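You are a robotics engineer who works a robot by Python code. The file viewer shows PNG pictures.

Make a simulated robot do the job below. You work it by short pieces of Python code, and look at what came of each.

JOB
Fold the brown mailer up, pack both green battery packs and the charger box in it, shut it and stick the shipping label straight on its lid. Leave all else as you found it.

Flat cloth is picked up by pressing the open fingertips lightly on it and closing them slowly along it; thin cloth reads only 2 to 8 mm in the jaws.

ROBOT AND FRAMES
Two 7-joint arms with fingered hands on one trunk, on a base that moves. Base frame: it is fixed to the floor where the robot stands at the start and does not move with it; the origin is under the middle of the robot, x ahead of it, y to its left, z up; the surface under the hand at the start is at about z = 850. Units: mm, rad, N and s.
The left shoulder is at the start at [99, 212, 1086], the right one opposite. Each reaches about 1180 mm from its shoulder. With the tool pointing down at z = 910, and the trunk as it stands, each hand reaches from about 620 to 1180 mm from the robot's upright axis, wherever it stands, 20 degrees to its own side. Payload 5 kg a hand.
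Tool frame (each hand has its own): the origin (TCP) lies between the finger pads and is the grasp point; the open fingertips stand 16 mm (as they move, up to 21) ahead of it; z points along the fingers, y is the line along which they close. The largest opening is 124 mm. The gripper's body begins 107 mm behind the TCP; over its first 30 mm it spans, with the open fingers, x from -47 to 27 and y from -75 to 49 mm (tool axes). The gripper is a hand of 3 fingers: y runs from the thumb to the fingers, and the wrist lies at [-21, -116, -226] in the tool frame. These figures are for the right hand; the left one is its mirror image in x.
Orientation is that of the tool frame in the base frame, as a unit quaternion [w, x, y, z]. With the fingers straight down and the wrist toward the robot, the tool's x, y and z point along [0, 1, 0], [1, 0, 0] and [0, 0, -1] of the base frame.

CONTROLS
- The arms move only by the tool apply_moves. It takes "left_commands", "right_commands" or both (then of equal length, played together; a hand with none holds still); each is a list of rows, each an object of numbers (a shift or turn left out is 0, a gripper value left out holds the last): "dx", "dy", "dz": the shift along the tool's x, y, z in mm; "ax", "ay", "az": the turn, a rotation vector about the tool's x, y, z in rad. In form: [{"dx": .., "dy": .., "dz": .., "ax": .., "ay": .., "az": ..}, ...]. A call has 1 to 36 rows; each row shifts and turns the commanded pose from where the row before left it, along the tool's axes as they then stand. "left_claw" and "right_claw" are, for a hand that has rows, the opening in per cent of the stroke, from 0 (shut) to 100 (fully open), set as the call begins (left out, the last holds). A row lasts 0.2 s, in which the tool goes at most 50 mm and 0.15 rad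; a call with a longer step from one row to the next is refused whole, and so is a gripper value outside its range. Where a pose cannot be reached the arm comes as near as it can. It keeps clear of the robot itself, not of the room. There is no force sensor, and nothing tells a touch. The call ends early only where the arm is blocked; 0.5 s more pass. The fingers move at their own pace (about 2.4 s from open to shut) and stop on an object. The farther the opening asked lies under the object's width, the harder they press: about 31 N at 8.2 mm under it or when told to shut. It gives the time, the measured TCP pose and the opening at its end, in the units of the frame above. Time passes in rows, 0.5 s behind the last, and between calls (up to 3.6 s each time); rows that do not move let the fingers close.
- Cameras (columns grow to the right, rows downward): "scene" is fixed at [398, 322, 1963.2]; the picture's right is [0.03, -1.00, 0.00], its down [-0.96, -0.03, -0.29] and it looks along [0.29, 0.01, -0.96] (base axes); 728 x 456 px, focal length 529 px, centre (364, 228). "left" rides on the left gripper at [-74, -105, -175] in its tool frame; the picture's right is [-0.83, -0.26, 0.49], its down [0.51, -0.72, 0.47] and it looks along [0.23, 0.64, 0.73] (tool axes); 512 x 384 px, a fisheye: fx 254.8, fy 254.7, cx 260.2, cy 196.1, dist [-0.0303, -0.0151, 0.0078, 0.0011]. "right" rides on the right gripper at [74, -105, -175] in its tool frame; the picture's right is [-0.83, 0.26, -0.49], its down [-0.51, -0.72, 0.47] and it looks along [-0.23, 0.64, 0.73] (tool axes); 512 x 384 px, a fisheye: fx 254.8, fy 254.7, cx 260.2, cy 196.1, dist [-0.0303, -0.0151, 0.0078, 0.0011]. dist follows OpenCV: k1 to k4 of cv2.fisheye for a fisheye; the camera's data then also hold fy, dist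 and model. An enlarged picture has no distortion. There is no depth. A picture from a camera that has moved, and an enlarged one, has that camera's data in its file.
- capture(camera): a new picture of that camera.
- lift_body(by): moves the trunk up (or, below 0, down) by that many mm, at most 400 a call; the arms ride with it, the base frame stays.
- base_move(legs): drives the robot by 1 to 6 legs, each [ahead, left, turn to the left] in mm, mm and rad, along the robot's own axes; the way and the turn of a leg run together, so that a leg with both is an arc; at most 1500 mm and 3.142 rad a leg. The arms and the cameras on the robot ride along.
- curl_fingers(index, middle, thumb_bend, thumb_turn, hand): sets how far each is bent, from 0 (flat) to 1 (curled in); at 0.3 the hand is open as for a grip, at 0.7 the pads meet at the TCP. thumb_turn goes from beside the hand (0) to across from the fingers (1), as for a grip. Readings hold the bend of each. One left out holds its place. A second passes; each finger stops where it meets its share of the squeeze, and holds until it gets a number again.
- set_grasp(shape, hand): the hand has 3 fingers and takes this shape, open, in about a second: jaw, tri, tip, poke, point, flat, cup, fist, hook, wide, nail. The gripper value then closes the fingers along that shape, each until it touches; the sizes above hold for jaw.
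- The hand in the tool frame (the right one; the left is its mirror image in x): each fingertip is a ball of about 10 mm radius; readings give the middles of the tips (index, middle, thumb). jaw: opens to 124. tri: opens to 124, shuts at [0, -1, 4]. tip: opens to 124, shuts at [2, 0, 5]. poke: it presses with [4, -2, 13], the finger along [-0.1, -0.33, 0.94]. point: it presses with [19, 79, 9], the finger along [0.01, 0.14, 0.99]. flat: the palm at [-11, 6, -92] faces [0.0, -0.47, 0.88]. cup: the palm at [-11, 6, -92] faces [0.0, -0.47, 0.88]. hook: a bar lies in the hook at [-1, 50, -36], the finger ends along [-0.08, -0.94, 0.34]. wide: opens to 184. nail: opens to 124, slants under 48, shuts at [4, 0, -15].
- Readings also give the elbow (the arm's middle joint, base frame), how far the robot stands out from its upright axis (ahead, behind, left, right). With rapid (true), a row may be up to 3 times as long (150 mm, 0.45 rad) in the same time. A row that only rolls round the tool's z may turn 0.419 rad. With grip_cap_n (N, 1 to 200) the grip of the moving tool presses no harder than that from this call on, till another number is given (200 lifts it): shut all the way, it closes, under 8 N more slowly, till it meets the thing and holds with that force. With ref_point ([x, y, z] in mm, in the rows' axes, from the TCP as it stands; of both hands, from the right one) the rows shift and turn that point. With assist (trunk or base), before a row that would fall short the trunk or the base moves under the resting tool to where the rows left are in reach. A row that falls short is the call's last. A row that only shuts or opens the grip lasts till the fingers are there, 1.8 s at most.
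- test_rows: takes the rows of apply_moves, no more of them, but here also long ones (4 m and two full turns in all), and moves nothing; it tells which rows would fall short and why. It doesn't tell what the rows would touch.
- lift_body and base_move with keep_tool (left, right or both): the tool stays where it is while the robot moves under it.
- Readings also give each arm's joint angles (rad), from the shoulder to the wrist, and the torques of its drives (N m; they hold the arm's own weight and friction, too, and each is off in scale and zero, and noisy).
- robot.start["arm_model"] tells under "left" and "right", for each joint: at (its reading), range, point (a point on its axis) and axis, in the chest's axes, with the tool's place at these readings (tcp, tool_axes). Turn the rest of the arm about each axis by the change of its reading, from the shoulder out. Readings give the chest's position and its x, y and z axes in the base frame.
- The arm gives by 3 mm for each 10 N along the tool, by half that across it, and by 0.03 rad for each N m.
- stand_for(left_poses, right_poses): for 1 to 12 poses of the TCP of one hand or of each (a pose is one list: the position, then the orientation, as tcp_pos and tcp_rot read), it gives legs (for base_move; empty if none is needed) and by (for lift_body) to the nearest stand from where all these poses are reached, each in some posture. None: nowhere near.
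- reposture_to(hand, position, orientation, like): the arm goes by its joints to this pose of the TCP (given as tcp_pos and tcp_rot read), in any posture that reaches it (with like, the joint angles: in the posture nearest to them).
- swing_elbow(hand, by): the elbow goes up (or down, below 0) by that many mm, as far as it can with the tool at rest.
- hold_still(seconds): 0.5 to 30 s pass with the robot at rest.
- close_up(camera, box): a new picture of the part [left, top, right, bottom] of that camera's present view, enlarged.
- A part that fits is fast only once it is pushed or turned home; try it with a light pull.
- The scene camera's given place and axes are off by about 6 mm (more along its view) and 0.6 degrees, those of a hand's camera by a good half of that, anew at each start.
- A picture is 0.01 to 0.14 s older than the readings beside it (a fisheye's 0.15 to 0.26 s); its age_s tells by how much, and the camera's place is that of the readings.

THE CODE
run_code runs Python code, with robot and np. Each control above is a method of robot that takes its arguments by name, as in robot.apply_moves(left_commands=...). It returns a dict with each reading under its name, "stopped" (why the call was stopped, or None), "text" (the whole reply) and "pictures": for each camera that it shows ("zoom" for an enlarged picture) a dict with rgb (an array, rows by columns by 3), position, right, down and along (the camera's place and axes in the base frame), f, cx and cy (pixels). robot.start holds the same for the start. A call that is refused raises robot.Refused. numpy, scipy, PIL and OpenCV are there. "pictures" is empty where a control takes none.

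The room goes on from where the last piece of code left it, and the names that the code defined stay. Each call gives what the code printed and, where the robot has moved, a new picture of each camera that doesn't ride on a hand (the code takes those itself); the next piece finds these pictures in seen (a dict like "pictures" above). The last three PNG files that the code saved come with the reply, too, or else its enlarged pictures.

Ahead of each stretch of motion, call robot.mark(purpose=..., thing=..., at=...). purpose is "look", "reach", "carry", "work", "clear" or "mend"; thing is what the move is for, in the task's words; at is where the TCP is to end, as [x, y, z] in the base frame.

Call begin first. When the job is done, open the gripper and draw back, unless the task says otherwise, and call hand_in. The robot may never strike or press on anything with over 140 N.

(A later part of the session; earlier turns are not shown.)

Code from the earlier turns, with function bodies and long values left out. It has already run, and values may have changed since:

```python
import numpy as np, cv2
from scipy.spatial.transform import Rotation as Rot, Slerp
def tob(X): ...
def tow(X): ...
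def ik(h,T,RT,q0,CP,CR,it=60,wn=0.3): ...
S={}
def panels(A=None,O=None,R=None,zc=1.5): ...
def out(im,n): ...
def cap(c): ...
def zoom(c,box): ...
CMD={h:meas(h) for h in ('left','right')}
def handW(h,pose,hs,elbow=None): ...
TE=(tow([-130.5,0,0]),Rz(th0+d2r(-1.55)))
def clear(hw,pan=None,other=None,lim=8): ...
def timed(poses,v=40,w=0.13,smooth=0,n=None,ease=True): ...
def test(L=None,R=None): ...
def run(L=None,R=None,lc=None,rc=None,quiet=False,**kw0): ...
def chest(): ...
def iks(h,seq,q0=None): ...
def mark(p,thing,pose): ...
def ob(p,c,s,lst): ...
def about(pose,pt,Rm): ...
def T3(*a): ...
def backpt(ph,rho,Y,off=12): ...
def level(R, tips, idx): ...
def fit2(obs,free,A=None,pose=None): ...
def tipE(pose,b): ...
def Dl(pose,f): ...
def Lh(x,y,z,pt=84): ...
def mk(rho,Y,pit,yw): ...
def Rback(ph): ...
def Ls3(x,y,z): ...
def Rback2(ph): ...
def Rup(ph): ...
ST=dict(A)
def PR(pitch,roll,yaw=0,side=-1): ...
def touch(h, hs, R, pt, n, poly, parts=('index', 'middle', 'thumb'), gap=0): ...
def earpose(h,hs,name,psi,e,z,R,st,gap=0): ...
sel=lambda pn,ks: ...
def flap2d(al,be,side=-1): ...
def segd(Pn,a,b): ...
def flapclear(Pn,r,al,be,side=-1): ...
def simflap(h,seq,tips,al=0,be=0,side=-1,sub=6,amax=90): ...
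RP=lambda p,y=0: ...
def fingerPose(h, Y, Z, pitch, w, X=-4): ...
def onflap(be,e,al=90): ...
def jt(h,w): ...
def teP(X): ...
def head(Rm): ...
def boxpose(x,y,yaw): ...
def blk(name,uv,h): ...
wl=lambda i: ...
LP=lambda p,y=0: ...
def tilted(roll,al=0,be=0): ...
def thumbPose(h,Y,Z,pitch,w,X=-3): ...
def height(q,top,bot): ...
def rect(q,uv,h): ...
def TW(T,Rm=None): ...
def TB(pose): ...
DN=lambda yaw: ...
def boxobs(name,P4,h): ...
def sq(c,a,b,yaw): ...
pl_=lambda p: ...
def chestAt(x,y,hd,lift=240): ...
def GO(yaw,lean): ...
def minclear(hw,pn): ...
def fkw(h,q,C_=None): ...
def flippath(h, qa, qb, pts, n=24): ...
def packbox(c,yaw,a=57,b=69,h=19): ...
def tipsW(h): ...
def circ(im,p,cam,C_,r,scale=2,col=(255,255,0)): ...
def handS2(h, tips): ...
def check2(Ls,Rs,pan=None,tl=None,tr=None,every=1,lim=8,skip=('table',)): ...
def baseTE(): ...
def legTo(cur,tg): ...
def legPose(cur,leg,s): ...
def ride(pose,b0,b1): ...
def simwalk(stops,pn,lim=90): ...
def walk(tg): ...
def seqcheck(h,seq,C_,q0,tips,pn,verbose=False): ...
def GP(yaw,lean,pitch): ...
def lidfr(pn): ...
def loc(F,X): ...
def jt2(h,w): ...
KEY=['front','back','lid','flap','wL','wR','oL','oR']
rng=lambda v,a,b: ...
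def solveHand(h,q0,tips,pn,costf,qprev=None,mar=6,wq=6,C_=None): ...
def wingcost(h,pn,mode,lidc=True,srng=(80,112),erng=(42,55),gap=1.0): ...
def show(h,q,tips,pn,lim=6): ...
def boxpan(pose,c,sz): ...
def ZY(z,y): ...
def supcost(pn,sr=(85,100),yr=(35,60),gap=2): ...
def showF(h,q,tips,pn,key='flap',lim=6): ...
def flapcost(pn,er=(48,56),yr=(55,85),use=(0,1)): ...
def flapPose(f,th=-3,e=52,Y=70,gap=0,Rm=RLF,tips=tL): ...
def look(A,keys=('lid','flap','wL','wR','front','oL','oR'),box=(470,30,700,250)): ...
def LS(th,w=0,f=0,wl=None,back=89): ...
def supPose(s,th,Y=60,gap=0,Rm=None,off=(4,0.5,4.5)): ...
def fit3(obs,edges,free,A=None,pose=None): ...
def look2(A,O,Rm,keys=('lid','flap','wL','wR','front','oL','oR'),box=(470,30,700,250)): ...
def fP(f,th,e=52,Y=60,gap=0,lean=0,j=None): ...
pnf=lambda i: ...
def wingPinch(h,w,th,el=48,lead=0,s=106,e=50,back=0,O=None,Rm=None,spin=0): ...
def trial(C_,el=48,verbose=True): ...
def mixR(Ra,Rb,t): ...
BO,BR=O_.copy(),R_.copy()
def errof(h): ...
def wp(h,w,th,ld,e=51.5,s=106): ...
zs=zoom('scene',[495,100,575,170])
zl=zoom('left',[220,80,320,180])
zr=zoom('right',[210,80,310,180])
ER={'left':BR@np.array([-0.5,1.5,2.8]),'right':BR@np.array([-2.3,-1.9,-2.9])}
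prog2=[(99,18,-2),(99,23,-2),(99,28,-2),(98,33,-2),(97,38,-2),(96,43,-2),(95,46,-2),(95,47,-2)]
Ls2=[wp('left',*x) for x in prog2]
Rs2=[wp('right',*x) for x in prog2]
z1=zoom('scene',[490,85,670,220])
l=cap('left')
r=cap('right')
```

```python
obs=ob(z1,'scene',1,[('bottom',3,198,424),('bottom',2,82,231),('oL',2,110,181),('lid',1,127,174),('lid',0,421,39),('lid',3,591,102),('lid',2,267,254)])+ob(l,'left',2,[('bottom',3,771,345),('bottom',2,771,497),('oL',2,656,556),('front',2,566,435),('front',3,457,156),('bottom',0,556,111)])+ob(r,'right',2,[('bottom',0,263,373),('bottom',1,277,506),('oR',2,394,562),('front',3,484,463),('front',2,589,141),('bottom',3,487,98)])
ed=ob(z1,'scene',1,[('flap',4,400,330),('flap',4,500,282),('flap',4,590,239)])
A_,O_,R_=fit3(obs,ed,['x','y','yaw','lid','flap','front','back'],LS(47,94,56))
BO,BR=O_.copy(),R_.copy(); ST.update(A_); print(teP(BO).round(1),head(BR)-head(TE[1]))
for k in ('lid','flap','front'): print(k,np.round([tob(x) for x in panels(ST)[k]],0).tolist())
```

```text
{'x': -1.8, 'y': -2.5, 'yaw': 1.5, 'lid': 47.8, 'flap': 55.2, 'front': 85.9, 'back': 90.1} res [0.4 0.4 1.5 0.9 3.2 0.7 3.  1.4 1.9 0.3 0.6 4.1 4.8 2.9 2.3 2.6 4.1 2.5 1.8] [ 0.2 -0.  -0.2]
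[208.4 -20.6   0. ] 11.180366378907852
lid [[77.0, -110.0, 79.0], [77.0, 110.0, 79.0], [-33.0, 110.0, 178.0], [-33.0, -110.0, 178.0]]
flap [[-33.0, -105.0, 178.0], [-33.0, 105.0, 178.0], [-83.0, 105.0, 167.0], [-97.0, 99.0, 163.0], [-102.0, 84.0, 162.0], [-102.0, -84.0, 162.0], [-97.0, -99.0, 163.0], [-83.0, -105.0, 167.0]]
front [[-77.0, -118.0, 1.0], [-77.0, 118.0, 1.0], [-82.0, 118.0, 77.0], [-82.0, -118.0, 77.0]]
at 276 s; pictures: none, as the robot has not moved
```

```python
def LS(th,w=90,f=0,wl=None,back=90):
    a=dict(ST); a.update(back=back,lid=th+90-back,flap=f,wR=w,wL=w if wl is None else wl); return a
t34R=jt2('right',34); t34L=jt2('left',34)
RTOP=ZY([0.35,0.52,-0.78],[-0.25,0.85,0.42])
def onPanel(key,A,Rm,tips,u,Y,gap=0,ref=None):
    F=lidfr(panels(A))[key]; Rw=BR@Rm; tp=tips@Rw.T; j=(tp@F[3]).argmin(); k=j if ref is None else ref
    T_=F[0]+F[1]*u+F[2]*Y+F[3]*(11.5+gap)-tp[k]; return T_+F[3]*((tp[k]-tp[j])@F[3]),Rw
for th in (48,70,90):
    p=onPanel('lid',LS(th,90,100),RTOP,t34R,115,-40); q,e,m,elb=ik('right',*p,[1,1.1,-1,1.8,-1.,0.6,1.0],*chest()); print(th,e,end=' '); showF('right',q,t34R,sel(panels(LS(th,90,100)),KEY),'lid',15)
RFL=ZY([0.74,-0.28,-0.60],[-0.35,-0.93,0.0])
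TS=[(48,55,44),(49,70,44),(51,85,42),(54,98,40),(57,104,36),(62,104,30),(68,104,22)]
q=np.array(S['left_joint angles'])
for th,f,e_ in TS:
    p=onPanel('flap',LS(th,90,f),RFL,t34L,e_,40,ref=2); q,e,m,elb=ik('left',*p,q,*chest()); print(th,f,round(e),end=' '); showF('left',q,t34L,sel(panels(LS(th,90,f)),KEY),'flap',15)
    pr=onPanel('lid',LS(th,90,f),RTOP,t34R,115,-40); print('      ',clear(handW('left',p,handS2('left',t34L)),None,handW('right',pr,handS2('right',t34R))))
```

```text
48 3.5243588049728327e-13 [ 12. -65. 160.] y [-0.26  0.85  0.45] z [ 0.35  0.52 -0.78] [[115.0, -40.0, 12.0], [106.0, -38.0, 34.0], [86.0, -87.0, 12.0]] mg 0.86 [ 1.42  0.65 -1.19  1.24 -0.75  1.15  1.23] 
       index-lid:1 index_tip-lid:0 thumb-lid:0 thumb_tip-lid:0 index-flap:9 thumb-wR:0 thumb_tip-wR:14
70 4.270276599575335e-13 [-35. -19. 144.] y [-0.26  0.85  0.45] z [ 0.35  0.52 -0.78] [[142.0, 6.0, 22.0], [125.0, 8.0, 40.0], [115.0, -40.0, 12.0]] mg 0.99 [ 1.35  0.7  -1.19  1.45 -0.8   1.02  1.3 ] 
       index-lid:14 index_tip-lid:11 thumb-lid:1 thumb_tip-lid:0 index-flap:14 index_tip-flap:12
90 6.828431667610513e-13 [-46. -19. 105.] y [-0.26  0.85  0.45] z [ 0.35  0.52 -0.78] [[136.0, 6.0, 31.0], [115.0, 8.0, 42.0], [115.0, -40.0, 12.0]] mg 1.00 [ 1.29  0.7  -1.18  1.44 -0.82  1.01  1.25] 
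       thumb-lid:1 thumb_tip-lid:0
48 55 0 [-91.  16. 184.] y [-0.35 -0.94  0.  ] z [ 0.75 -0.28 -0.6 ] [[68.0, -9.0, 12.0], [50.0, -15.0, 27.0], [44.0, 40.0, 14.0]] mg 0.38 [ 1.19  0.78 -1.1   2.13  0.77 -0.76 -0.73] 
       index-flap:3 index_tip-flap:0 thumb-flap:5 thumb_tip-flap:3
       
49 70 0 [-90.  16. 167.] y [-0.35 -0.94  0.  ] z [ 0.75 -0.28 -0.6 ] [[68.0, -9.0, 16.0], [46.0, -15.0, 26.0], [44.0, 40.0, 12.0]] mg 0.40 [ 1.08  0.74 -1.01  2.12  0.77 -0.79 -0.81] 
       index-flap:8 index_tip-flap:4 middle_tip-flap:15 thumb-flap:3 thumb_tip-flap:0
       
51 85 0 [-87.  16. 152.] y [-0.35 -0.94  0.  ] z [ 0.75 -0.28 -0.6 ] [[63.0, -9.0, 22.0], [40.0, -15.0, 26.0], [42.0, 40.0, 12.0]] mg 0.42 [ 1.05  0.73 -0.99  2.1   0.77 -0.78 -0.84] 
       index-flap:15 index_tip-flap:11 middle_tip-flap:15 thumb-flap:3 thumb_tip-flap:0
       
54 98 0 [-83.  16. 138.] y [-0.35 -0.94  0.  ] z [ 0.75 -0.28 -0.6 ] [[58.0, -9.0, 28.0], [34.0, -15.0, 25.0], [40.0, 40.0, 12.0]] mg 0.44 [ 1.02  0.72 -0.99  2.08  0.76 -0.76 -0.86] 
       middle_tip-flap:13 thumb-flap:3 thumb_tip-flap:0
       
57 104 0 [-81.  16. 131.] y [-0.35 -0.94  0.  ] z [ 0.75 -0.28 -0.6 ] [[51.0, -9.0, 30.0], [28.0, -15.0, 24.0], [36.0, 40.0, 12.0]] mg 0.45 [ 1.01  0.72 -0.99  2.07  0.76 -0.75 -0.87] 
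       middle_tip-flap:12 thumb-flap:3 thumb_tip-flap:0
       HANDS middle_tip-index_tip:37
62 104 0 [-84.  16. 124.] y [-0.35 -0.94  0.  ] z [ 0.75 -0.28 -0.6 ] [[43.0, -9.0, 32.0], [21.0, -15.0, 23.0], [30.0, 40.0, 12.0]] mg 0.45 [ 1.    0.72 -0.99  2.06  0.75 -0.74 -0.88] 
       middle_tip-flap:12 thumb-flap:2 thumb_tip-flap:0
       HANDS middle_tip-index_tip:34
68 104 0 [-86.  16. 116.] y [-0.35 -0.94  0.  ] z [ 0.75 -0.28 -0.6 ] [[33.0, -9.0, 33.0], [12.0, -15.0, 22.0], [22.0, 40.0, 11.0]] mg 0.45 [ 0.98  0.72 -0.98  2.06  0.74 -0.73 -0.88] 
       middle_tip-lid:14 thumb-lid:11 thumb_tip-lid:13 middle-flap:15 middle_tip-flap:11 thumb-flap:2 thumb_tip-flap:-0
       HANDS middle_tip-index_tip:30
at 276 s; pictures: none, as the robot has not moved
```

```python
t6R=jt2('right',6); t6L=jt2('left',6)
RTOP=ZY([0.25,0.5,-0.83],[0.0,0.86,0.5])
def rTop(th,gap=0,s=112,Y=-18): return onPanel('lid',LS(th,90,100),RTOP,t6R,s,Y,gap,ref=2)
cr=CMD['right']; zR=cr[1][:,2]
pT=rTop(48,2); pT=(pT[0]-ER['right'],pT[1])
Ra=[cr]*2+timed([cr,(cr[0]-zR*40,cr[1]),(tow([-118,-160,138]),mixR(cr[1],pT[1],0.2))],v=22,smooth=25)
Rb=timed([Ra[-1],(tow([-92,-150,205]),mixR(cr[1],pT[1],0.6)),(tow([-30,-65,222]),mixR(cr[1],pT[1],0.92)),(pT[0]+BR@np.array([8,-5,22]),pT[1]),pT],v=26,smooth=30)
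print(len(Ra),len(Rb),tob(pT[0]).round(0))
pnx=sel(panels(LS(48,93,55)),KEY)
check2(None,Ra+Rb,pnx,tr=lambda i:t34R if i<len(Ra)+1 else t6R,lim=16); test(None,Ra+Rb)
print([x[0][4:].round(2).tolist() for x in iks('right',Ra+Rb)])
```

```text
9 13 [  4.  -7. 176.]
0 L 0/0.46 middle-flap:11 index-wL:-2 index_tip-wL:-4 middle-wL:-2 middle_tip-wL:-4 thumb-wL:1 thumb_tip-wL:-3 | R 0/0.44 middle-flap:5 thumb-wR:11 thumb_tip-wR:8
1 L 0/0.46 middle-flap:11 index-wL:-2 index_tip-wL:-4 middle-wL:-2 middle_tip-wL:-4 thumb-wL:1 thumb_tip-wL:-3 | R 0/0.63 middle-flap:5 thumb-wR:11 thumb_tip-wR:8
2 L 0/0.46 middle-flap:11 index-wL:-2 index_tip-wL:-4 middle-wL:-2 middle_tip-wL:-4 thumb-wL:1 thumb_tip-wL:-3 | R 0/0.61 middle-flap:5 thumb-wR:10 thumb_tip-wR:8
3 L 0/0.46 middle-flap:11 index-wL:-2 index_tip-wL:-4 middle-wL:-2 middle_tip-wL:-4 thumb-wL:1 thumb_tip-wL:-3 | R 0/0.56 middle-flap:5 thumb_tip-wR:13
4 L 0/0.46 middle-flap:11 index-wL:-2 index_tip-wL:-4 middle-wL:-2 middle_tip-wL:-4 thumb-wL:1 thumb_tip-wL:-3 | R 0/0.53 middle-flap:2 middle_tip-flap:16
5 L 0/0.46 middle-flap:11 index-wL:-2 index_tip-wL:-4 middle-wL:-2 middle_tip-wL:-4 thumb-wL:1 thumb_tip-wL:-3 | R 0/0.51 middle-flap:-1 middle_tip-flap:9
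6 L 0/0.46 middle-flap:11 index-wL:-2 index_tip-wL:-4 middle-wL:-2 middle_tip-wL:-4 thumb-wL:1 thumb_tip-wL:-3 | R 0/0.50 middle-flap:4 middle_tip-flap:9
7 L 0/0.46 middle-flap:11 index-wL:-2 index_tip-wL:-4 middle-wL:-2 middle_tip-wL:-4 thumb-wL:1 thumb_tip-wL:-3 | R 0/0.50 middle-flap:16
8 L 0/0.46 middle-flap:11 index-wL:-2 index_tip-wL:-4 middle-wL:-2 middle_tip-wL:-4 thumb-wL:1 thumb_tip-wL:-3 | R 0/0.50 
9 L 0/0.46 middle-flap:11 index-wL:-2 index_tip-wL:-4 middle-wL:-2 middle_tip-wL:-4 thumb-wL:1 thumb_tip-wL:-3 | R 0/0.51 
10 L 0/0.46 middle-flap:11 index-wL:-2 index_tip-wL:-4 middle-wL:-2 middle_tip-wL:-4 thumb-wL:1 thumb_tip-wL:-3 | R 0/0.53 
11 L 0/0.46 middle-flap:11 index-wL:-2 index_tip-wL:-4 middle-wL:-2 middle_tip-wL:-4 thumb-wL:1 thumb_tip-wL:-3 | R 0/0.57 
12 L 0/0.46 middle-flap:11 index-wL:-2 index_tip-wL:-4 middle-wL:-2 middle_tip-wL:-4 thumb-wL:1 thumb_tip-wL:-3 | R 0/0.62 
13 L 0/0.46 middle-flap:11 index-wL:-2 index_tip-wL:-4 middle-wL:-2 middle_tip-wL:-4 thumb-wL:1 thumb_tip-wL:-3 | R 0/0.69 
14 L 0/0.46 middle-flap:11 index-wL:-2 index_tip-wL:-4 middle-wL:-2 middle_tip-wL:-4 thumb-wL:1 thumb_tip-wL:-3 | R 0/0.76 
15 L 0/0.46 middle-flap:11 index-wL:-2 index_tip-wL:-4 middle-wL:-2 middle_tip-wL:-4 thumb-wL:1 thumb_tip-wL:-3 | R 0/0.83 
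16 L 0/0.46 middle-flap:11 index-wL:-2 index_tip-wL:-4 middle-wL:-2 middle_tip-wL:-4 thumb-wL:1 thumb_tip-wL:-3 | R 0/0.91 
17 L 0/0.46 middle-flap:11 index-wL:-2 index_tip-wL:-4 middle-wL:-2 middle_tip-wL:-4 thumb-wL:1 thumb_tip-wL:-3 | R 0/0.99 
18 L 0/0.46 middle-flap:11 index-wL:-2 index_tip-wL:-4 middle-wL:-2 middle_tip-wL:-4 thumb-wL:1 thumb_tip-wL:-3 | R 0/1.03 
19 L 0/0.46 middle-flap:11 index-wL:-2 index_tip-wL:-4 middle-wL:-2 middle_tip-wL:-4 thumb-wL:1 thumb_tip-wL:-3 | R 0/1.01 
20 L 0/0.46 middle-flap:11 index-wL:-2 index_tip-wL:-4 middle-wL:-2 middle_tip-wL:-4 thumb-wL:1 thumb_tip-wL:-3 | R 0/1.02 thumb-lid:13 thumb_tip-lid:15
21 L 0/0.46 middle-flap:11 index-wL:-2 index_tip-wL:-4 middle-wL:-2 middle_tip-wL:-4 thumb-wL:1 thumb_tip-wL:-3 | R 0/1.03 index-lid:10 index_tip-lid:8 thumb-lid:4 thumb_tip-lid:6 thumb-flap:11
every row is in reach
right fingertips at the last pose, as now bent (base frame): [[909.0, -124.0, 1022.0], [929.0, -117.0, 1027.0], [921.0, -136.0, 1015.0]]
[[-2.42, 0.0, 1.84], [-2.2, 0.01, 1.61], [-2.04, 0.02, 1.44], [-1.93, 0.06, 1.31], [-1.8, 0.08, 1.24], [-1.48, 0.07, 1.03], [-1.33, 0.16, 0.95], [-1.23, 0.21, 0.93], [-1.18, 0.24, 0.92], [-1.17, 0.27, 1.0], [-1.15, 0.36, 1.14], [-1.11, 0.48, 1.25], [-1.06, 0.6, 1.34], [-1.03, 0.71, 1.44], [-1.0, 0.79, 1.52], [-0.97, 0.86, 1.58], [-0.93, 0.92, 1.63], [-0.9, 0.96, 1.65], [-0.88, 0.98, 1.66], [-0.86, 0.99, 1.66], [-0.85, 0.99, 1.64], [-0.84, 0.98, 1.63]]
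at 276 s; pictures: scene
```

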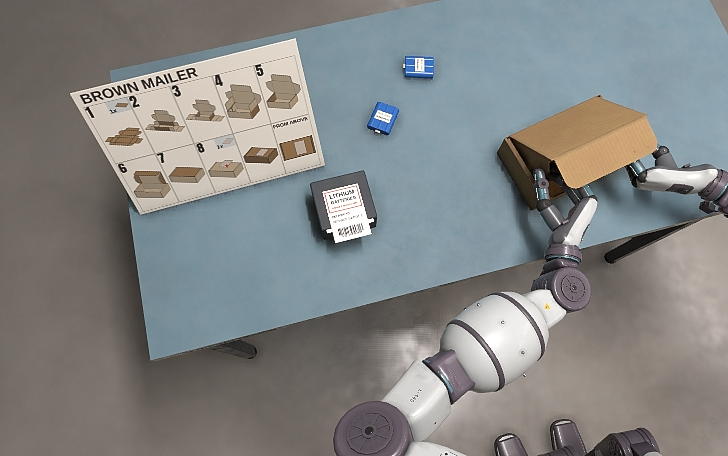

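```python
Ra=[cr]*2+timed([cr,(tow([-78,-105,113]),cr[1]),(tow([-120,-160,122]),mixR(cr[1],pT[1],0.12))],v=22,smooth=20)
Rb=timed([Ra[-1],(tow([-98,-160,200]),mixR(cr[1],pT[1],0.55)),(tow([-30,-65,225]),mixR(cr[1],pT[1],0.92)),(pT[0]+BR@np.array([8,-5,22]),pT[1]),pT],v=26,smooth=30)
il=iks('right',Ra+Rb)
for i,p in enumerate((Ra+Rb)[:13]): print(i,clear(handW('right',p,handS2('right',t34R),il[i][3]),pnx,None,14))
mark('clear','mailer lid wing',Ra[-1]); run(None,Ra,rc=32/1.24)
```

```text
0 middle-flap:5 thumb-wR:11 thumb_tip-wR:8
1 middle-flap:5 thumb-wR:11 thumb_tip-wR:8
2 middle-flap:7 thumb-wR:12 thumb_tip-wR:10
3 middle-flap:10
4 middle-flap:12
5 middle-flap:11
6 
7 
8 
9 
10 
11 
12 
["right joints allow a turn about the tool's z of: [5.236, -2.967]"]
left tcp [-35.6 107.1 111.5] err [-2.4  0.9  0.2] [ 0.  -0.4 -0. ] w 2.9 bend [0.71, 0.71, 0.69, 1.0]
   tips [[-32.7, 99.9, 104.2], [-30.0, 100.8, 126.4], [-33.8, 116.2, 111.8]] 
   q [1.103, 0.864, -1.447, 2.054, -0.775, -0.798, 0.286] tq [29.23, 13.02, 19.69, 7.9, -0.13, -1.15, 0.62]
right tcp [-124.5 -160.3  119.8] err [-4.5 -0.3 -2.2] [-0.3  0.1 -0.5] w 33.3 bend [0.6, 0.6, 0.59, 1.0]
   tips [[-121.0, -135.1, 112.8], [-115.6, -135.9, 135.0], [-122.2, -187.4, 117.5]] 
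   q [0.866, 1.155, -1.063, 2.018, -2.423, -0.099, 2.103] tq [19.97, 27.04, 17.87, 9.91, 0.31, -3.09, 0.53]
at 280 s; pictures: scene
```

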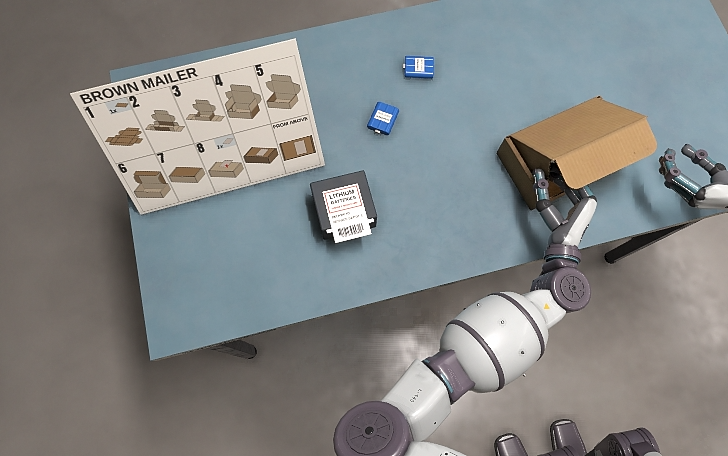

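```python
test(None,Rb)
print([x[0][4:].round(2).tolist() for x in iks('right',Rb)])
full=Rb+[rTop(t) for t in (55,62,70,80,92)]
test(None,full)
```

```text
right hand would fall short: row 6, 7, 8, 9, 10, 12 (row 6: joint 3, 7 at its end (1 is at the shoulder); short by 23.0 mm and 0.14 rad; another posture of the arm reaches the last pose; with assist the robot looks for a place from which the rows are in reach)
right fingertips at the last pose, as now bent (base frame): [[899.0, -110.0, 1031.0], [920.0, -102.0, 1036.0], [927.0, -148.0, 1007.0]]
[[-2.22, -0.15, 2.04], [-2.23, -0.2, 2.27], [-2.28, -0.28, 2.54], [-2.29, -0.39, 2.76], [-2.39, -0.48, 3.0], [-2.32, -0.59, 3.0], [-2.27, -0.68, 3.0], [-2.22, -0.77, 3.0], [-2.18, -0.86, 3.0], [-2.14, -0.93, 3.0], [-2.11, -0.96, 3.0], [-2.08, -0.99, 3.0], [-2.07, -0.99, 3.0], [-2.07, -0.99, 3.0]]
right hand would fall short: row 6, 7, 8, 9, 10, 12 (row 6: joint 3, 7 at its end (1 is at the shoulder); short by 23.0 mm and 0.14 rad; another posture of the arm reaches the last pose; with assist the robot looks for a place from which the rows are in reach)
right fingertips at the last pose, as now bent (base frame): [[864.0, -131.0, 950.0], [885.0, -122.0, 956.0], [892.0, -169.0, 927.0]]
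at 280 s; pictures: scene
```

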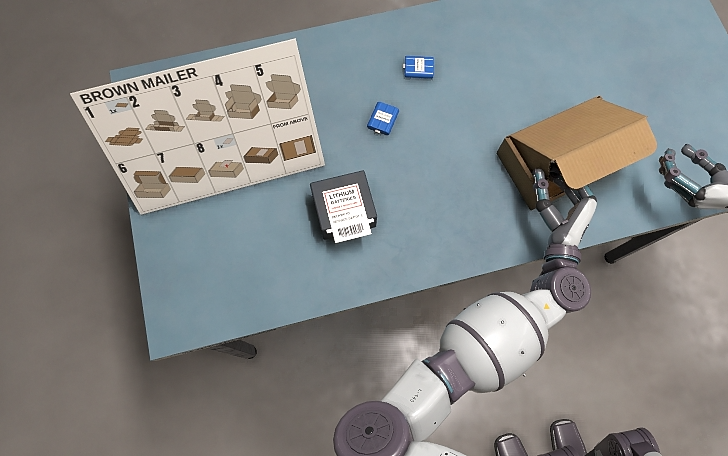

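```python
qa=np.array(S['right_joint angles']); qb,e,m,elb=ik('right',*pT,[1.4,0.7,-1.2,1.4,-0.85,1.0,1.6],*chest()); print(qb.round(2),e)
pts=[p[0] for p in timed([CMD['right'],(tow([-98,-165,200]),pT[1]),(tow([-30,-65,228]),pT[1]),(pT[0]+BR@np.array([8,-5,22]),pT[1]),pT],n=30,smooth=30,w=9)]
fp,qs=flippath('right',qa,qb,[CMD['right'][0]]+pts,n=24)
print(np.degrees(Rot.from_matrix(fp[0][1].T@CMD['right'][1]).magnitude()),np.degrees(Rot.from_matrix(fp[-1][1].T@pT[1]).magnitude()))
Rb=timed([CMD['right']]+fp[1:-1]+[pT],v=26,w=0.12); print(len(Rb))
il=iks('right',Rb)
for i,p in enumerate(Rb): print(i,tob(p[0]).round(0),il[i][0][4:].round(2),round(il[i][1]),clear(handW('right',p,handS2('right',t34R if i<4 else t6R),il[i][3]),pnx,handW('left',CMD['left'],handS2('left',S['left_fingertips'])),20))
test(None,Rb+[rTop(t) for t in (55,62,70,80,92)])
```

```text
[ 1.45  0.65 -1.26  1.37 -0.77  0.94  1.59] 8.945937100792188e-13
0.5480280394239216 0.0002868008277249753
14
0 [-117. -161.  134.] [-2.16 -0.07  1.9 ] 0 
1 [-110. -162.  158.] [-1.95  0.06  1.76] 0 
2 [-103. -164.  181.] [-1.89  0.21  1.75] 0 
3 [ -93. -157.  200.] [-1.85  0.34  1.79] 0 
4 [ -80. -138.  208.] [-1.79  0.46  1.81] 0 
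5 [ -66. -118.  213.] [-1.71  0.56  1.82] 0 
6 [-52. -98. 219.] [-1.62  0.64  1.82] 0 
7 [-39. -78. 223.] [-1.51  0.72  1.81] 0 
8 [-26. -60. 222.] [-1.41  0.8   1.8 ] 0 
9 [-13. -44. 216.] [-1.31  0.86  1.78] 0 
10 [ -2. -29. 207.] [-1.2   0.92  1.75] 0 
11 [  6. -16. 196.] [-1.11  0.98  1.73] 0 thumb-lid:19
12 [  7.  -8. 183.] [-1.03  1.03  1.71] 0 index-lid:17 index_tip-lid:15 thumb-lid:11 thumb_tip-lid:13 thumb-flap:16
13 [  4.  -7. 176.] [-0.97  1.04  1.69] 0 index-lid:10 index_tip-lid:8 thumb-lid:4 thumb_tip-lid:6 index-flap:17 index_tip-flap:19 thumb-flap:11
every row is in reach
right fingertips at the last pose, as now bent (base frame): [[864.0, -131.0, 950.0], [884.0, -122.0, 956.0], [892.0, -169.0, 927.0]]
at 280 s; pictures: scene
```

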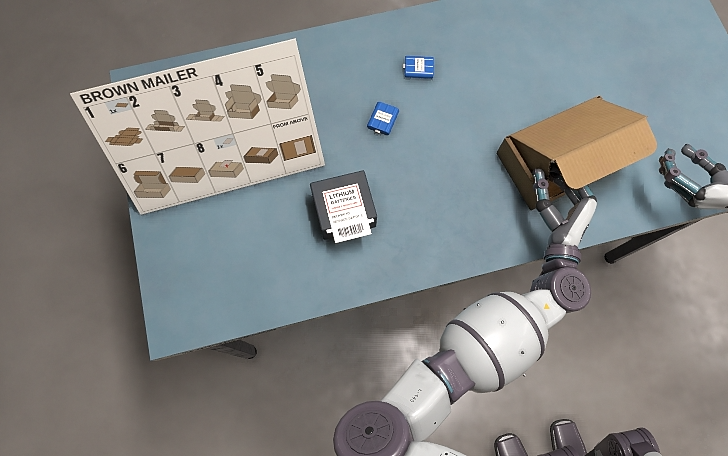

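```python
mark('reach','mailer lid',pT); run(None,Rb,rc=6/1.24)
z,l,r=look2(LS(48,92,55),BO,BR)
```

```text
["right joints allow a turn about the tool's z of: [0.873, -6.283]"]
left tcp [-35.4 106.8 112.3] err [-2.2  0.6  1. ] [-0.1 -0.3 -0.1] w 2.9 bend [0.71, 0.71, 0.69, 1.0]
   tips [[-32.2, 98.7, 105.2], [-29.7, 99.3, 127.2], [-33.6, 115.9, 112.6]] 
   q [1.101, 0.864, -1.449, 2.053, -0.775, -0.798, 0.288] tq [28.79, 13.08, 20.05, 7.36, -0.52, -0.99, 0.7]
right tcp [  0.9  -7.5 172.5] err [-3.4 -1.  -3.6] [-0.1  0.3 -0.4] w 7.2 bend [0.69, 0.69, 0.68, 1.0]
   tips [[-6.2, 7.7, 172.7], [16.2, 2.7, 178.4], [1.0, -18.4, 163.0]] 
   q [1.424, 0.649, -1.218, 1.379, -0.808, 0.951, 1.618] tq [35.0, 4.73, 19.75, 7.54, 1.34, -1.4, 0.58]
left lid:[[99.0, 99.0, -54.0], [112.0, 99.0, -36.0], [105.0, 116.0, -49.0]] flap:[[16.0, 99.0, -71.0], [8.0, 99.0, -50.0], [15.0, 116.0, -64.0]] wL:[[99.0, 54.0, -8.0], [112.0, 36.0, -8.0], [105.0, 49.0, 9.0]]
right lid:[[125.0, 8.0, 14.0], [112.0, 3.0, 33.0], [113.0, -18.0, 12.0]] flap:[[-25.0, 8.0, -11.0], [-48.0, 3.0, -11.0], [-30.0, -18.0, -22.0]] wR:[[125.0, -10.0, -117.0], [112.0, -29.0, -113.0], [113.0, -8.0, -91.0]]
at 283 s; pictures: scene, z.png, lr.png
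```

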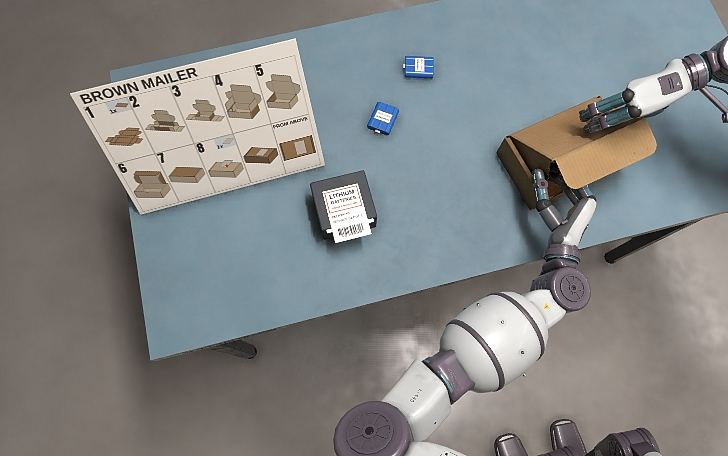

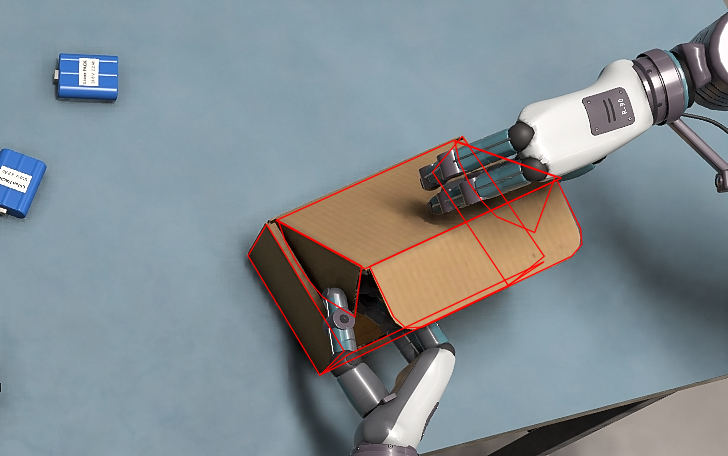

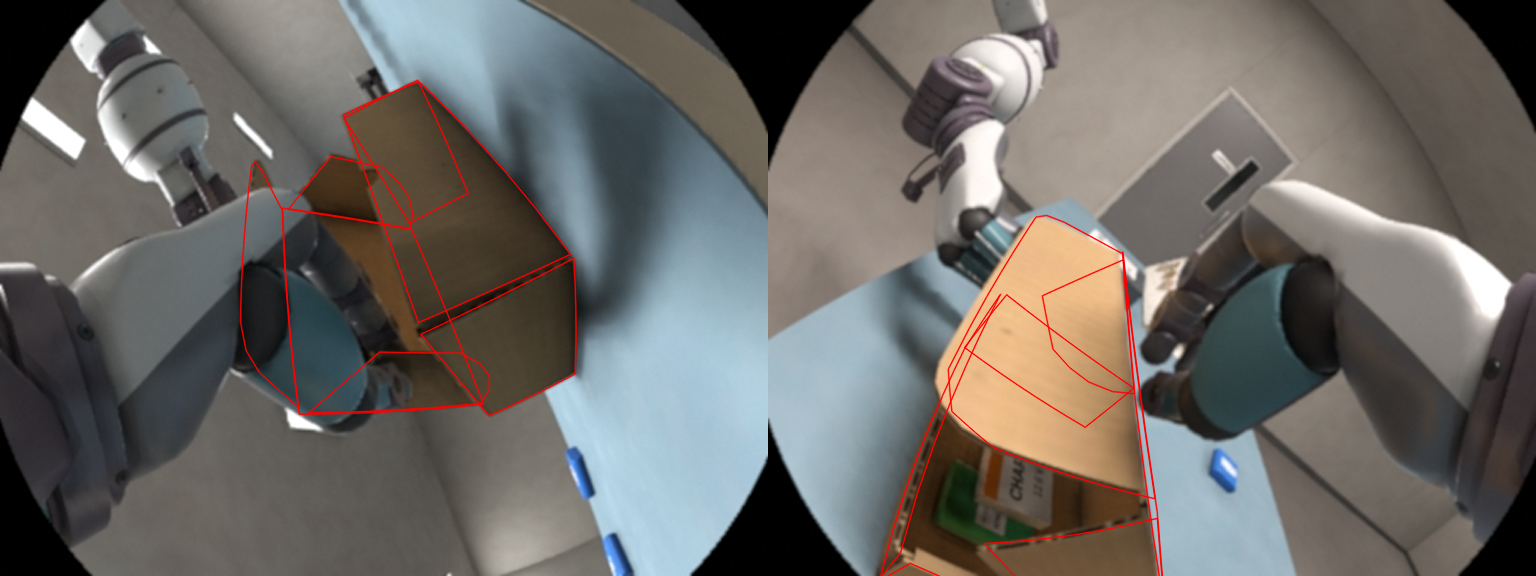

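```python
ER={'left':BR@np.array([-2.0,0.8,1.5]),'right':BR@np.array([-3.4,-1.0,-3.4])}
def lFlap(th,f,e,gap=0,Y=8):
    p=onPanel('flap',LS(th,90,f),RFL,t6L,e,Y,gap,ref=2); return p[0]-ER['left'],p[1]
def rT(th,gap=0,s=113):
    p=rTop(th,gap,s); return p[0]-ER['right'],p[1]
cl=CMD['left']; pF=lFlap(48,55,44,gap=4)
La=[cl]*2+timed([cl,(tow([-78,107,111]),cl[1]),(tow([-135,125,122]),mixR(cl[1],pF[1],0.15))],v=22,smooth=20)
Lb=timed([La[-1],(tow([-142,85,175]),mixR(cl[1],pF[1],0.6)),(tow([-110,15,208]),pF[1]),(pF[0]+BR@np.array([-4,0,14]),pF[1]),pF],v=24,smooth=30)
il=iks('left',La+Lb); oth=handW('right',CMD['right'],handS2('right',S['right_fingertips']))
for i,p in enumerate(La+Lb): print(i,tob(p[0]).round(0),il[i][0][4:].round(2),round(il[i][1]),round(il[i][2],2),clear(handW('left',p,handS2('left',t34L if i<len(La)+2 else t6L),il[i][3]),pnx,oth,14))
TS=[(48,55,44),(49,70,44),(51,85,42),(54,98,40),(57,105,36),(62,105,30),(68,105,23)]
check2([lFlap(*x) for x in TS],[rT(x[0]) for x in TS],lambda i:sel(panels(LS(TS[i][0],90,TS[i][1])),KEY),tl=t6L,lim=14)
test(La+Lb+[lFlap(*x) for x in TS],None)
```

```text
0 [-33. 106. 111.] [-0.76 -0.77  0.26] 0 0.47 middle-flap:10
1 [-33. 106. 111.] [-0.75 -0.75  0.23] 0 0.47 middle-flap:10
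2 [-42. 106. 111.] [-0.75 -0.75  0.19] 0 0.45 middle-flap:12
3 [-61. 107. 111.] [-0.76 -0.76  0.16] 0 0.41 middle-flap:13
4 [-79. 109. 112.] [-0.75 -0.77  0.12] 0 0.37 
5 [-97. 113. 115.] [-0.72 -0.76  0.08] 0 0.33 
6 [-114.  118.  118.] [-0.67 -0.76  0.04] 0 0.28 
7 [-128.  123.  121.] [-0.64 -0.75  0.01] 0 0.24 
8 [-135.  125.  122.] [-0.61 -0.75 -0.01] 0 0.22 
9 [-136.  119.  130.] [-0.5  -0.74 -0.08] 0 0.2 
10 [-138.  106.  147.] [-0.27 -0.74 -0.17] 0 0.17 
11 [-140.   92.  164.] [-0.04 -0.74 -0.25] 0 0.16 
12 [-137.   76.  177.] [ 0.17 -0.74 -0.33] 0 0.17 
13 [-130.   59.  187.] [ 0.34 -0.74 -0.4 ] 0 0.2 
14 [-122.   41.  196.] [ 0.5  -0.74 -0.46] 0 0.25 
15 [-112.   23.  202.] [ 0.64 -0.74 -0.53] 0 0.3 
16 [-99.   6. 202.] [ 0.73 -0.74 -0.58] 0 0.36 
17 [-88.  -4. 196.] [ 0.75 -0.73 -0.62] 0 0.4 index-flap:13 index_tip-flap:11
18 [-85.  -4. 188.] [ 0.74 -0.73 -0.64] 0 0.41 index-flap:5 index_tip-flap:2 thumb-flap:9 thumb_tip-flap:7
0 L 0/0.42 index-flap:1 index_tip-flap:-2 middle_tip-flap:14 thumb-flap:5 thumb_tip-flap:3 | R 0/1.05 index-lid:9 index_tip-lid:6 thumb-lid:2 thumb_tip-lid:4 thumb-flap:10
1 L 0/0.43 index-flap:1 index_tip-flap:-2 middle-flap:12 middle_tip-flap:8 thumb-flap:1 thumb_tip-flap:-2 | R 0/1.05 index-lid:9 index_tip-lid:7 thumb-lid:2 thumb_tip-lid:4 thumb-flap:10
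2 L 0/0.45 index-flap:5 index_tip-flap:1 middle-flap:10 middle_tip-flap:5 thumb-flap:0 thumb_tip-flap:-2 | R 0/1.06 index-lid:9 index_tip-lid:7 thumb-lid:2 thumb_tip-lid:4 thumb-flap:11
3 L 0/0.47 index-flap:9 index_tip-flap:5 middle-flap:7 middle_tip-flap:2 thumb-flap:-0 thumb_tip-flap:-2 | R 0/1.06 index-lid:10 index_tip-lid:8 thumb-lid:3 thumb_tip-lid:4 thumb-flap:13
4 L 0/0.49 index-flap:11 index_tip-flap:7 middle-flap:5 middle_tip-flap:0 thumb-flap:-0 thumb_tip-flap:-2 HANDS middle_tip-thumb:36 | R 0/1.07 index-lid:11 index_tip-lid:8 thumb-lid:3 thumb_tip-lid:4
5 L 0/0.49 middle-lid:12 middle_tip-lid:11 index-flap:12 index_tip-flap:8 middle-flap:4 middle_tip-flap:-0 thumb-flap:-1 thumb_tip-flap:-2 HANDS middle_tip-thumb:33 | R 0/1.08 index-lid:12 index_tip-lid:9 thumb-lid:4 thumb_tip-lid:4
6 L 0/0.49 middle-lid:6 middle_tip-lid:5 thumb-lid:9 index-flap:13 index_tip-flap:10 middle-flap:3 middle_tip-flap:-2 thumb-flap:-1 thumb_tip-flap:-2 HANDS middle_tip-thumb:29 | R 0/1.08 index-lid:14 index_tip-lid:10 thumb-lid:4 thumb_tip-lid:4
every row is in reach
left fingertips at the last pose, as now bent (base frame): [[842.0, -171.0, 958.0], [856.0, -170.0, 975.0], [843.0, -153.0, 965.0]]
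at 283 s; pictures: scene
```

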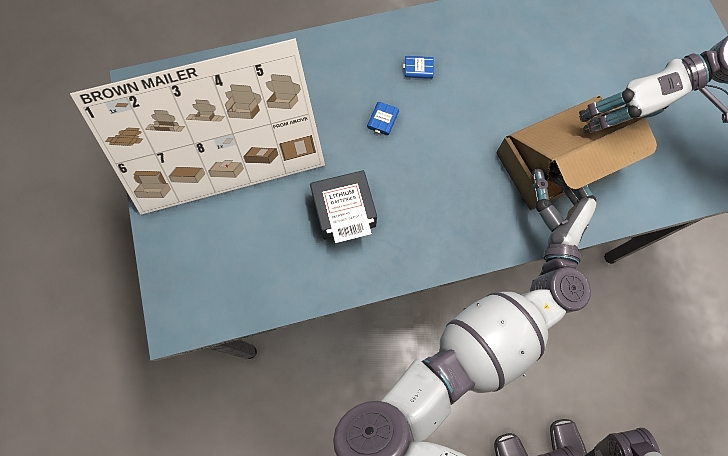

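```python
mark('clear','mailer lid wing',La[-1]); run(La,None,lc=32/1.24,quiet=True)
mark('reach','mailer lid flap',pF); run(Lb,None,lc=6/1.24)
z,l,r=look2(LS(48,90,55),BO,BR)
```

```text
["left joints allow a turn about the tool's z of: [4.014, -4.014]"]
left tcp [-86.2  -4.6 190.1] err [-1.  -0.5  1.9] [-0.2 -0.3  0.1] w 5.0 bend [0.67, 0.68, 0.68, 1.0]
   tips [[-92.4, -15.4, 180.0], [-78.3, -21.2, 199.4], [-78.5, 7.8, 187.1]] 
   q [1.689, 0.794, -1.679, 2.11, 0.541, -0.548, -0.209] tq [37.53, 3.45, 24.29, 3.86, -0.29, 0.81, 0.63]
right tcp [  2.5  -7.6 172. ] err [-1.8 -1.1 -4.1] [-0.2  0.3 -0.4] w 7.0 bend [0.69, 0.69, 0.68, 1.0]
   tips [[-4.6, 7.7, 172.2], [17.8, 2.7, 177.9], [3.3, -17.4, 161.3]] 
   q [1.428, 0.651, -1.218, 1.382, -0.81, 0.949, 1.618] tq [33.85, 4.47, 18.5, 6.51, 1.39, -0.79, 0.6]
left lid:[[193.0, -15.0, -38.0], [196.0, -21.0, -14.0], [188.0, 8.0, -24.0]] flap:[[57.0, -15.0, 15.0], [39.0, -21.0, 31.0], [42.0, 8.0, 19.0]] wL:[[193.0, 38.0, -124.0], [196.0, 14.0, -130.0], [188.0, 24.0, -101.0]]
right lid:[[123.0, 8.0, 15.0], [110.0, 3.0, 34.0], [110.0, -17.0, 12.0]] flap:[[-26.0, 8.0, -12.0], [-49.0, 3.0, -11.0], [-32.0, -17.0, -24.0]] wR:[[123.0, -15.0, -117.0], [110.0, -34.0, -112.0], [110.0, -12.0, -92.0]]
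at 290 s; pictures: scene, z.png, lr.png
```

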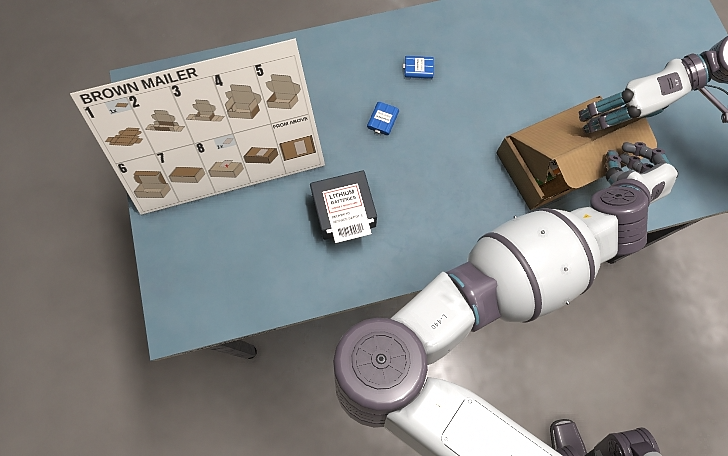

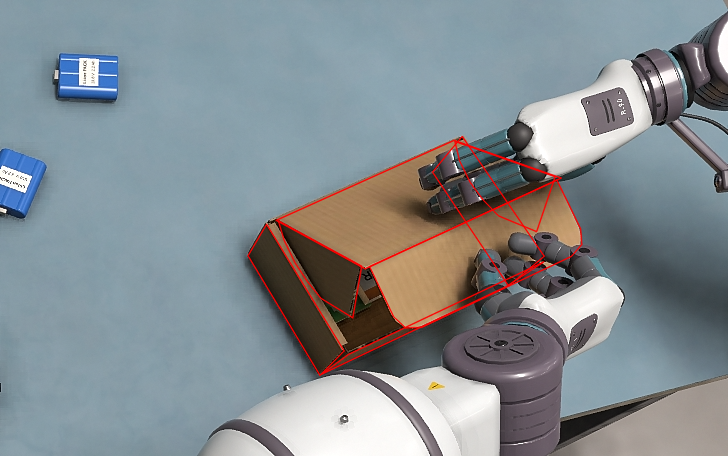

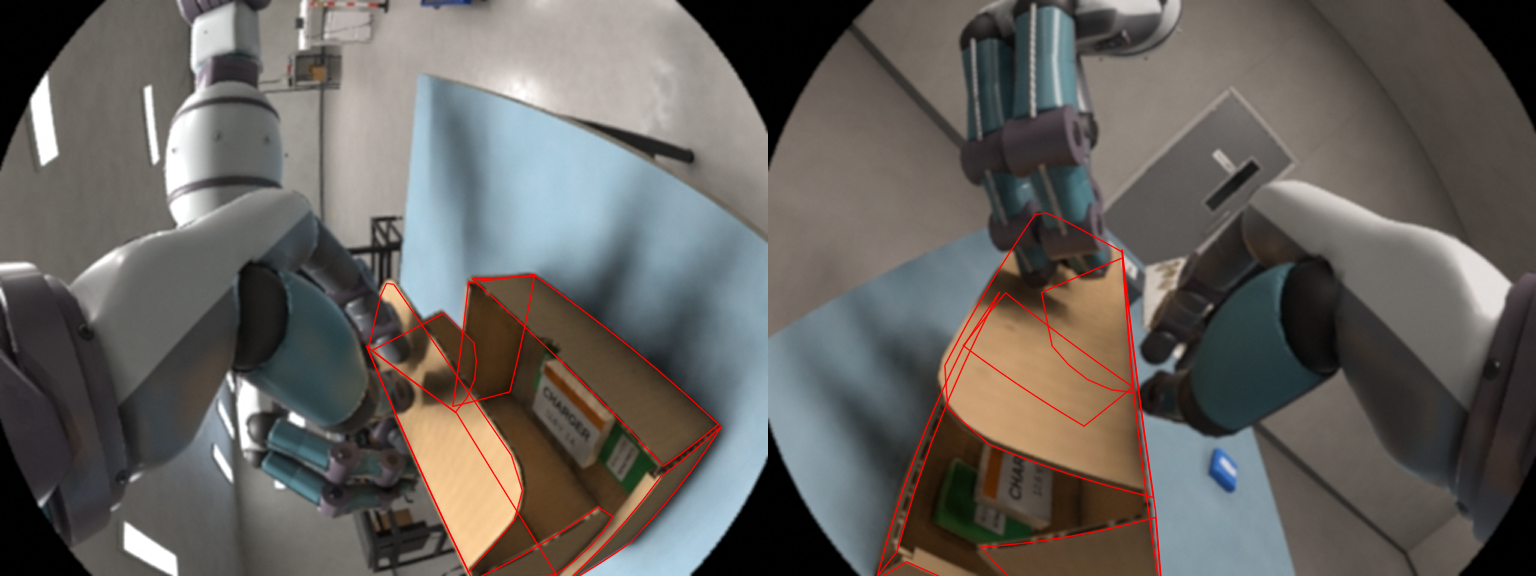

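```python
TS1=[(48,56,44),(48,65,44),(48.5,74,43),(49,83,42),(50,91,41),(51.5,98,39),(53,103,38),(54,104,37)]
Ls=[lFlap(*x) for x in TS1]; Rs=[rT(x[0]) for x in TS1]
mark('work','mailer lid flap',lFlap(68,104,24)); run(Ls,Rs)
z,l,r=look2(LS(54,90,104),BO,BR)
```

```text
["left joints allow a turn about the tool's z of: [3.84, -4.363]", "right joints allow a turn about the tool's z of: [0.873, -6.283]"]
left tcp [-74.   -3.4 140. ] err [-1.9  0.7  3.7] [-0.2 -0.4  0.1] w 5.4 bend [0.69, 0.68, 0.69, 1.0]
   tips [[-79.2, -13.9, 131.1], [-66.1, -20.0, 149.3], [-67.4, 7.3, 136.5]] 
   q [1.616, 0.78, -1.689, 2.042, 0.452, -0.492, -0.199] tq [36.57, 5.81, 22.76, 1.99, -0.36, 0.12, 0.51]
right tcp [ -8.2  -9.  165.8] err [-3.1 -1.7 -1.5] [-0.3  0.2 -0.5] w 7.0 bend [0.69, 0.69, 0.68, 1.0]
   tips [[-15.3, 6.3, 166.0], [7.1, 1.2, 171.7], [-6.2, -18.8, 157.1]] 
   q [1.414, 0.667, -1.218, 1.407, -0.812, 0.937, 1.616] tq [34.02, 4.49, 18.89, 6.66, 1.39, -0.92, 0.58]
left lid:[[157.0, -14.0, -50.0], [157.0, -20.0, -27.0], [151.0, 7.0, -38.0]] flap:[[46.0, -14.0, 21.0], [24.0, -20.0, 16.0], [37.0, 7.0, 12.0]] wL:[[157.0, 50.0, -123.0], [157.0, 27.0, -129.0], [151.0, 38.0, -102.0]]
right lid:[[126.0, 6.0, 16.0], [111.0, 1.0, 34.0], [113.0, -19.0, 14.0]] flap:[[-10.0, 6.0, -25.0], [-24.0, 1.0, -44.0], [-5.0, -19.0, -37.0]] wR:[[126.0, -16.0, -115.0], [111.0, -34.0, -110.0], [113.0, -14.0, -90.0]]
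at 292 s; pictures: scene, z.png, lr.png
```

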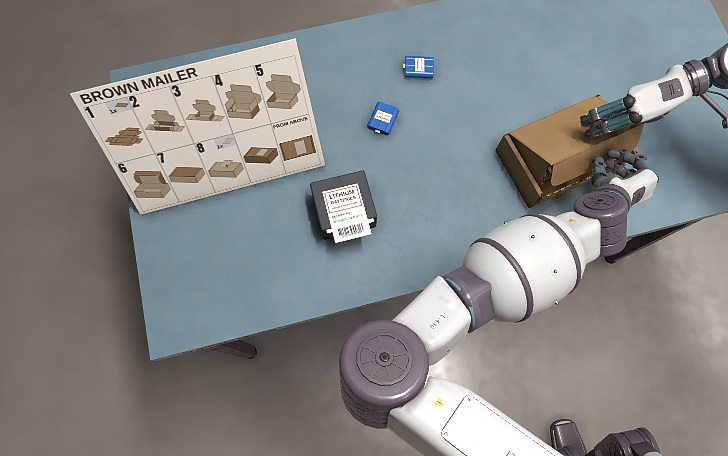

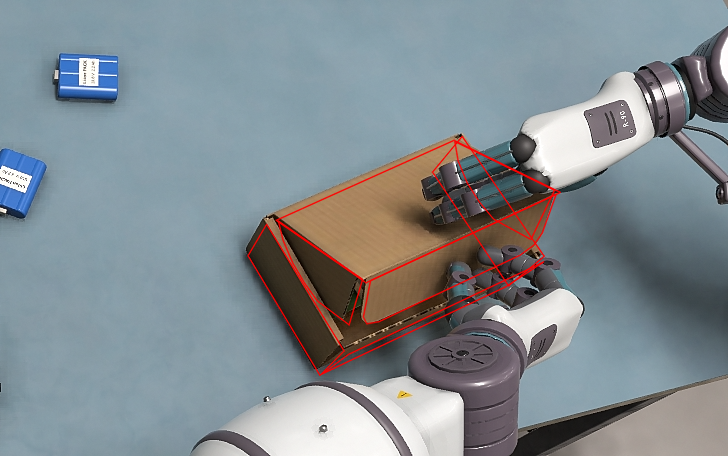

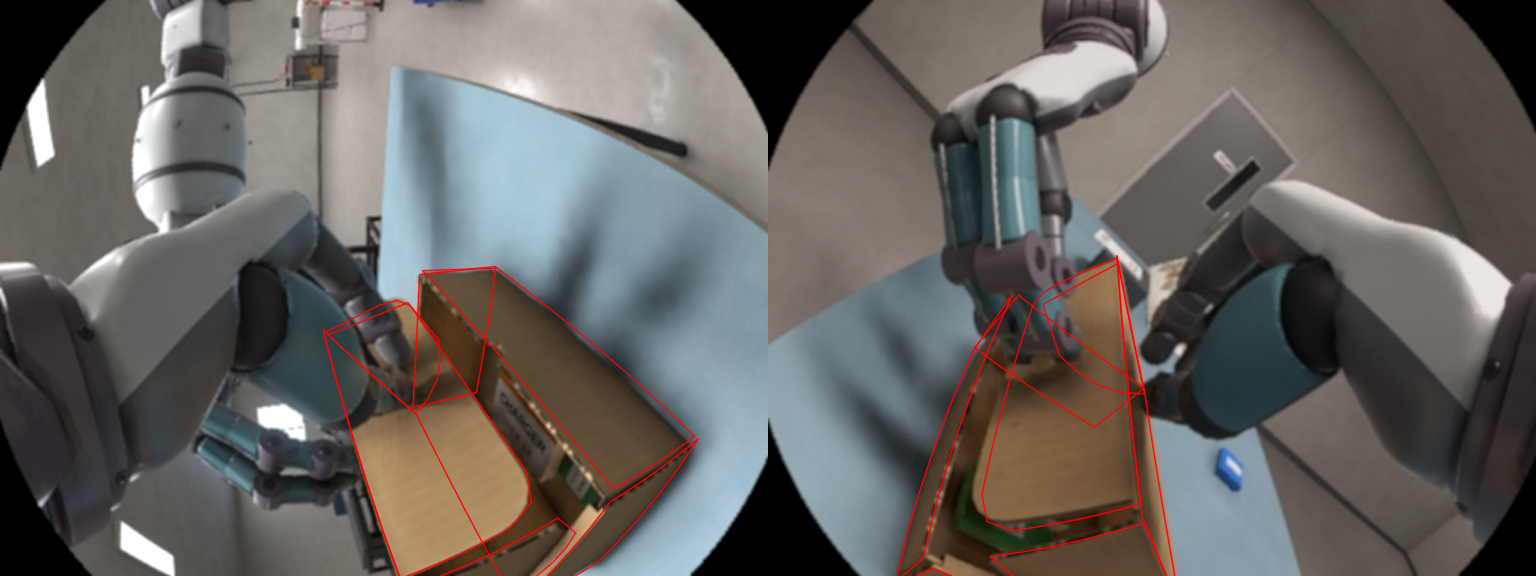

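```python
z1=zoom('scene',[490,85,670,220]); out(z1['rgb'],'a.png')
zl=zoom('left',[240,160,480,384]); out(zl['rgb'],'b.png')
zr=zoom('right',[70,160,294,384]); out(zr['rgb'],'c.png')
```

```text
at 292 s; pictures: a.png, b.png, c.png
```

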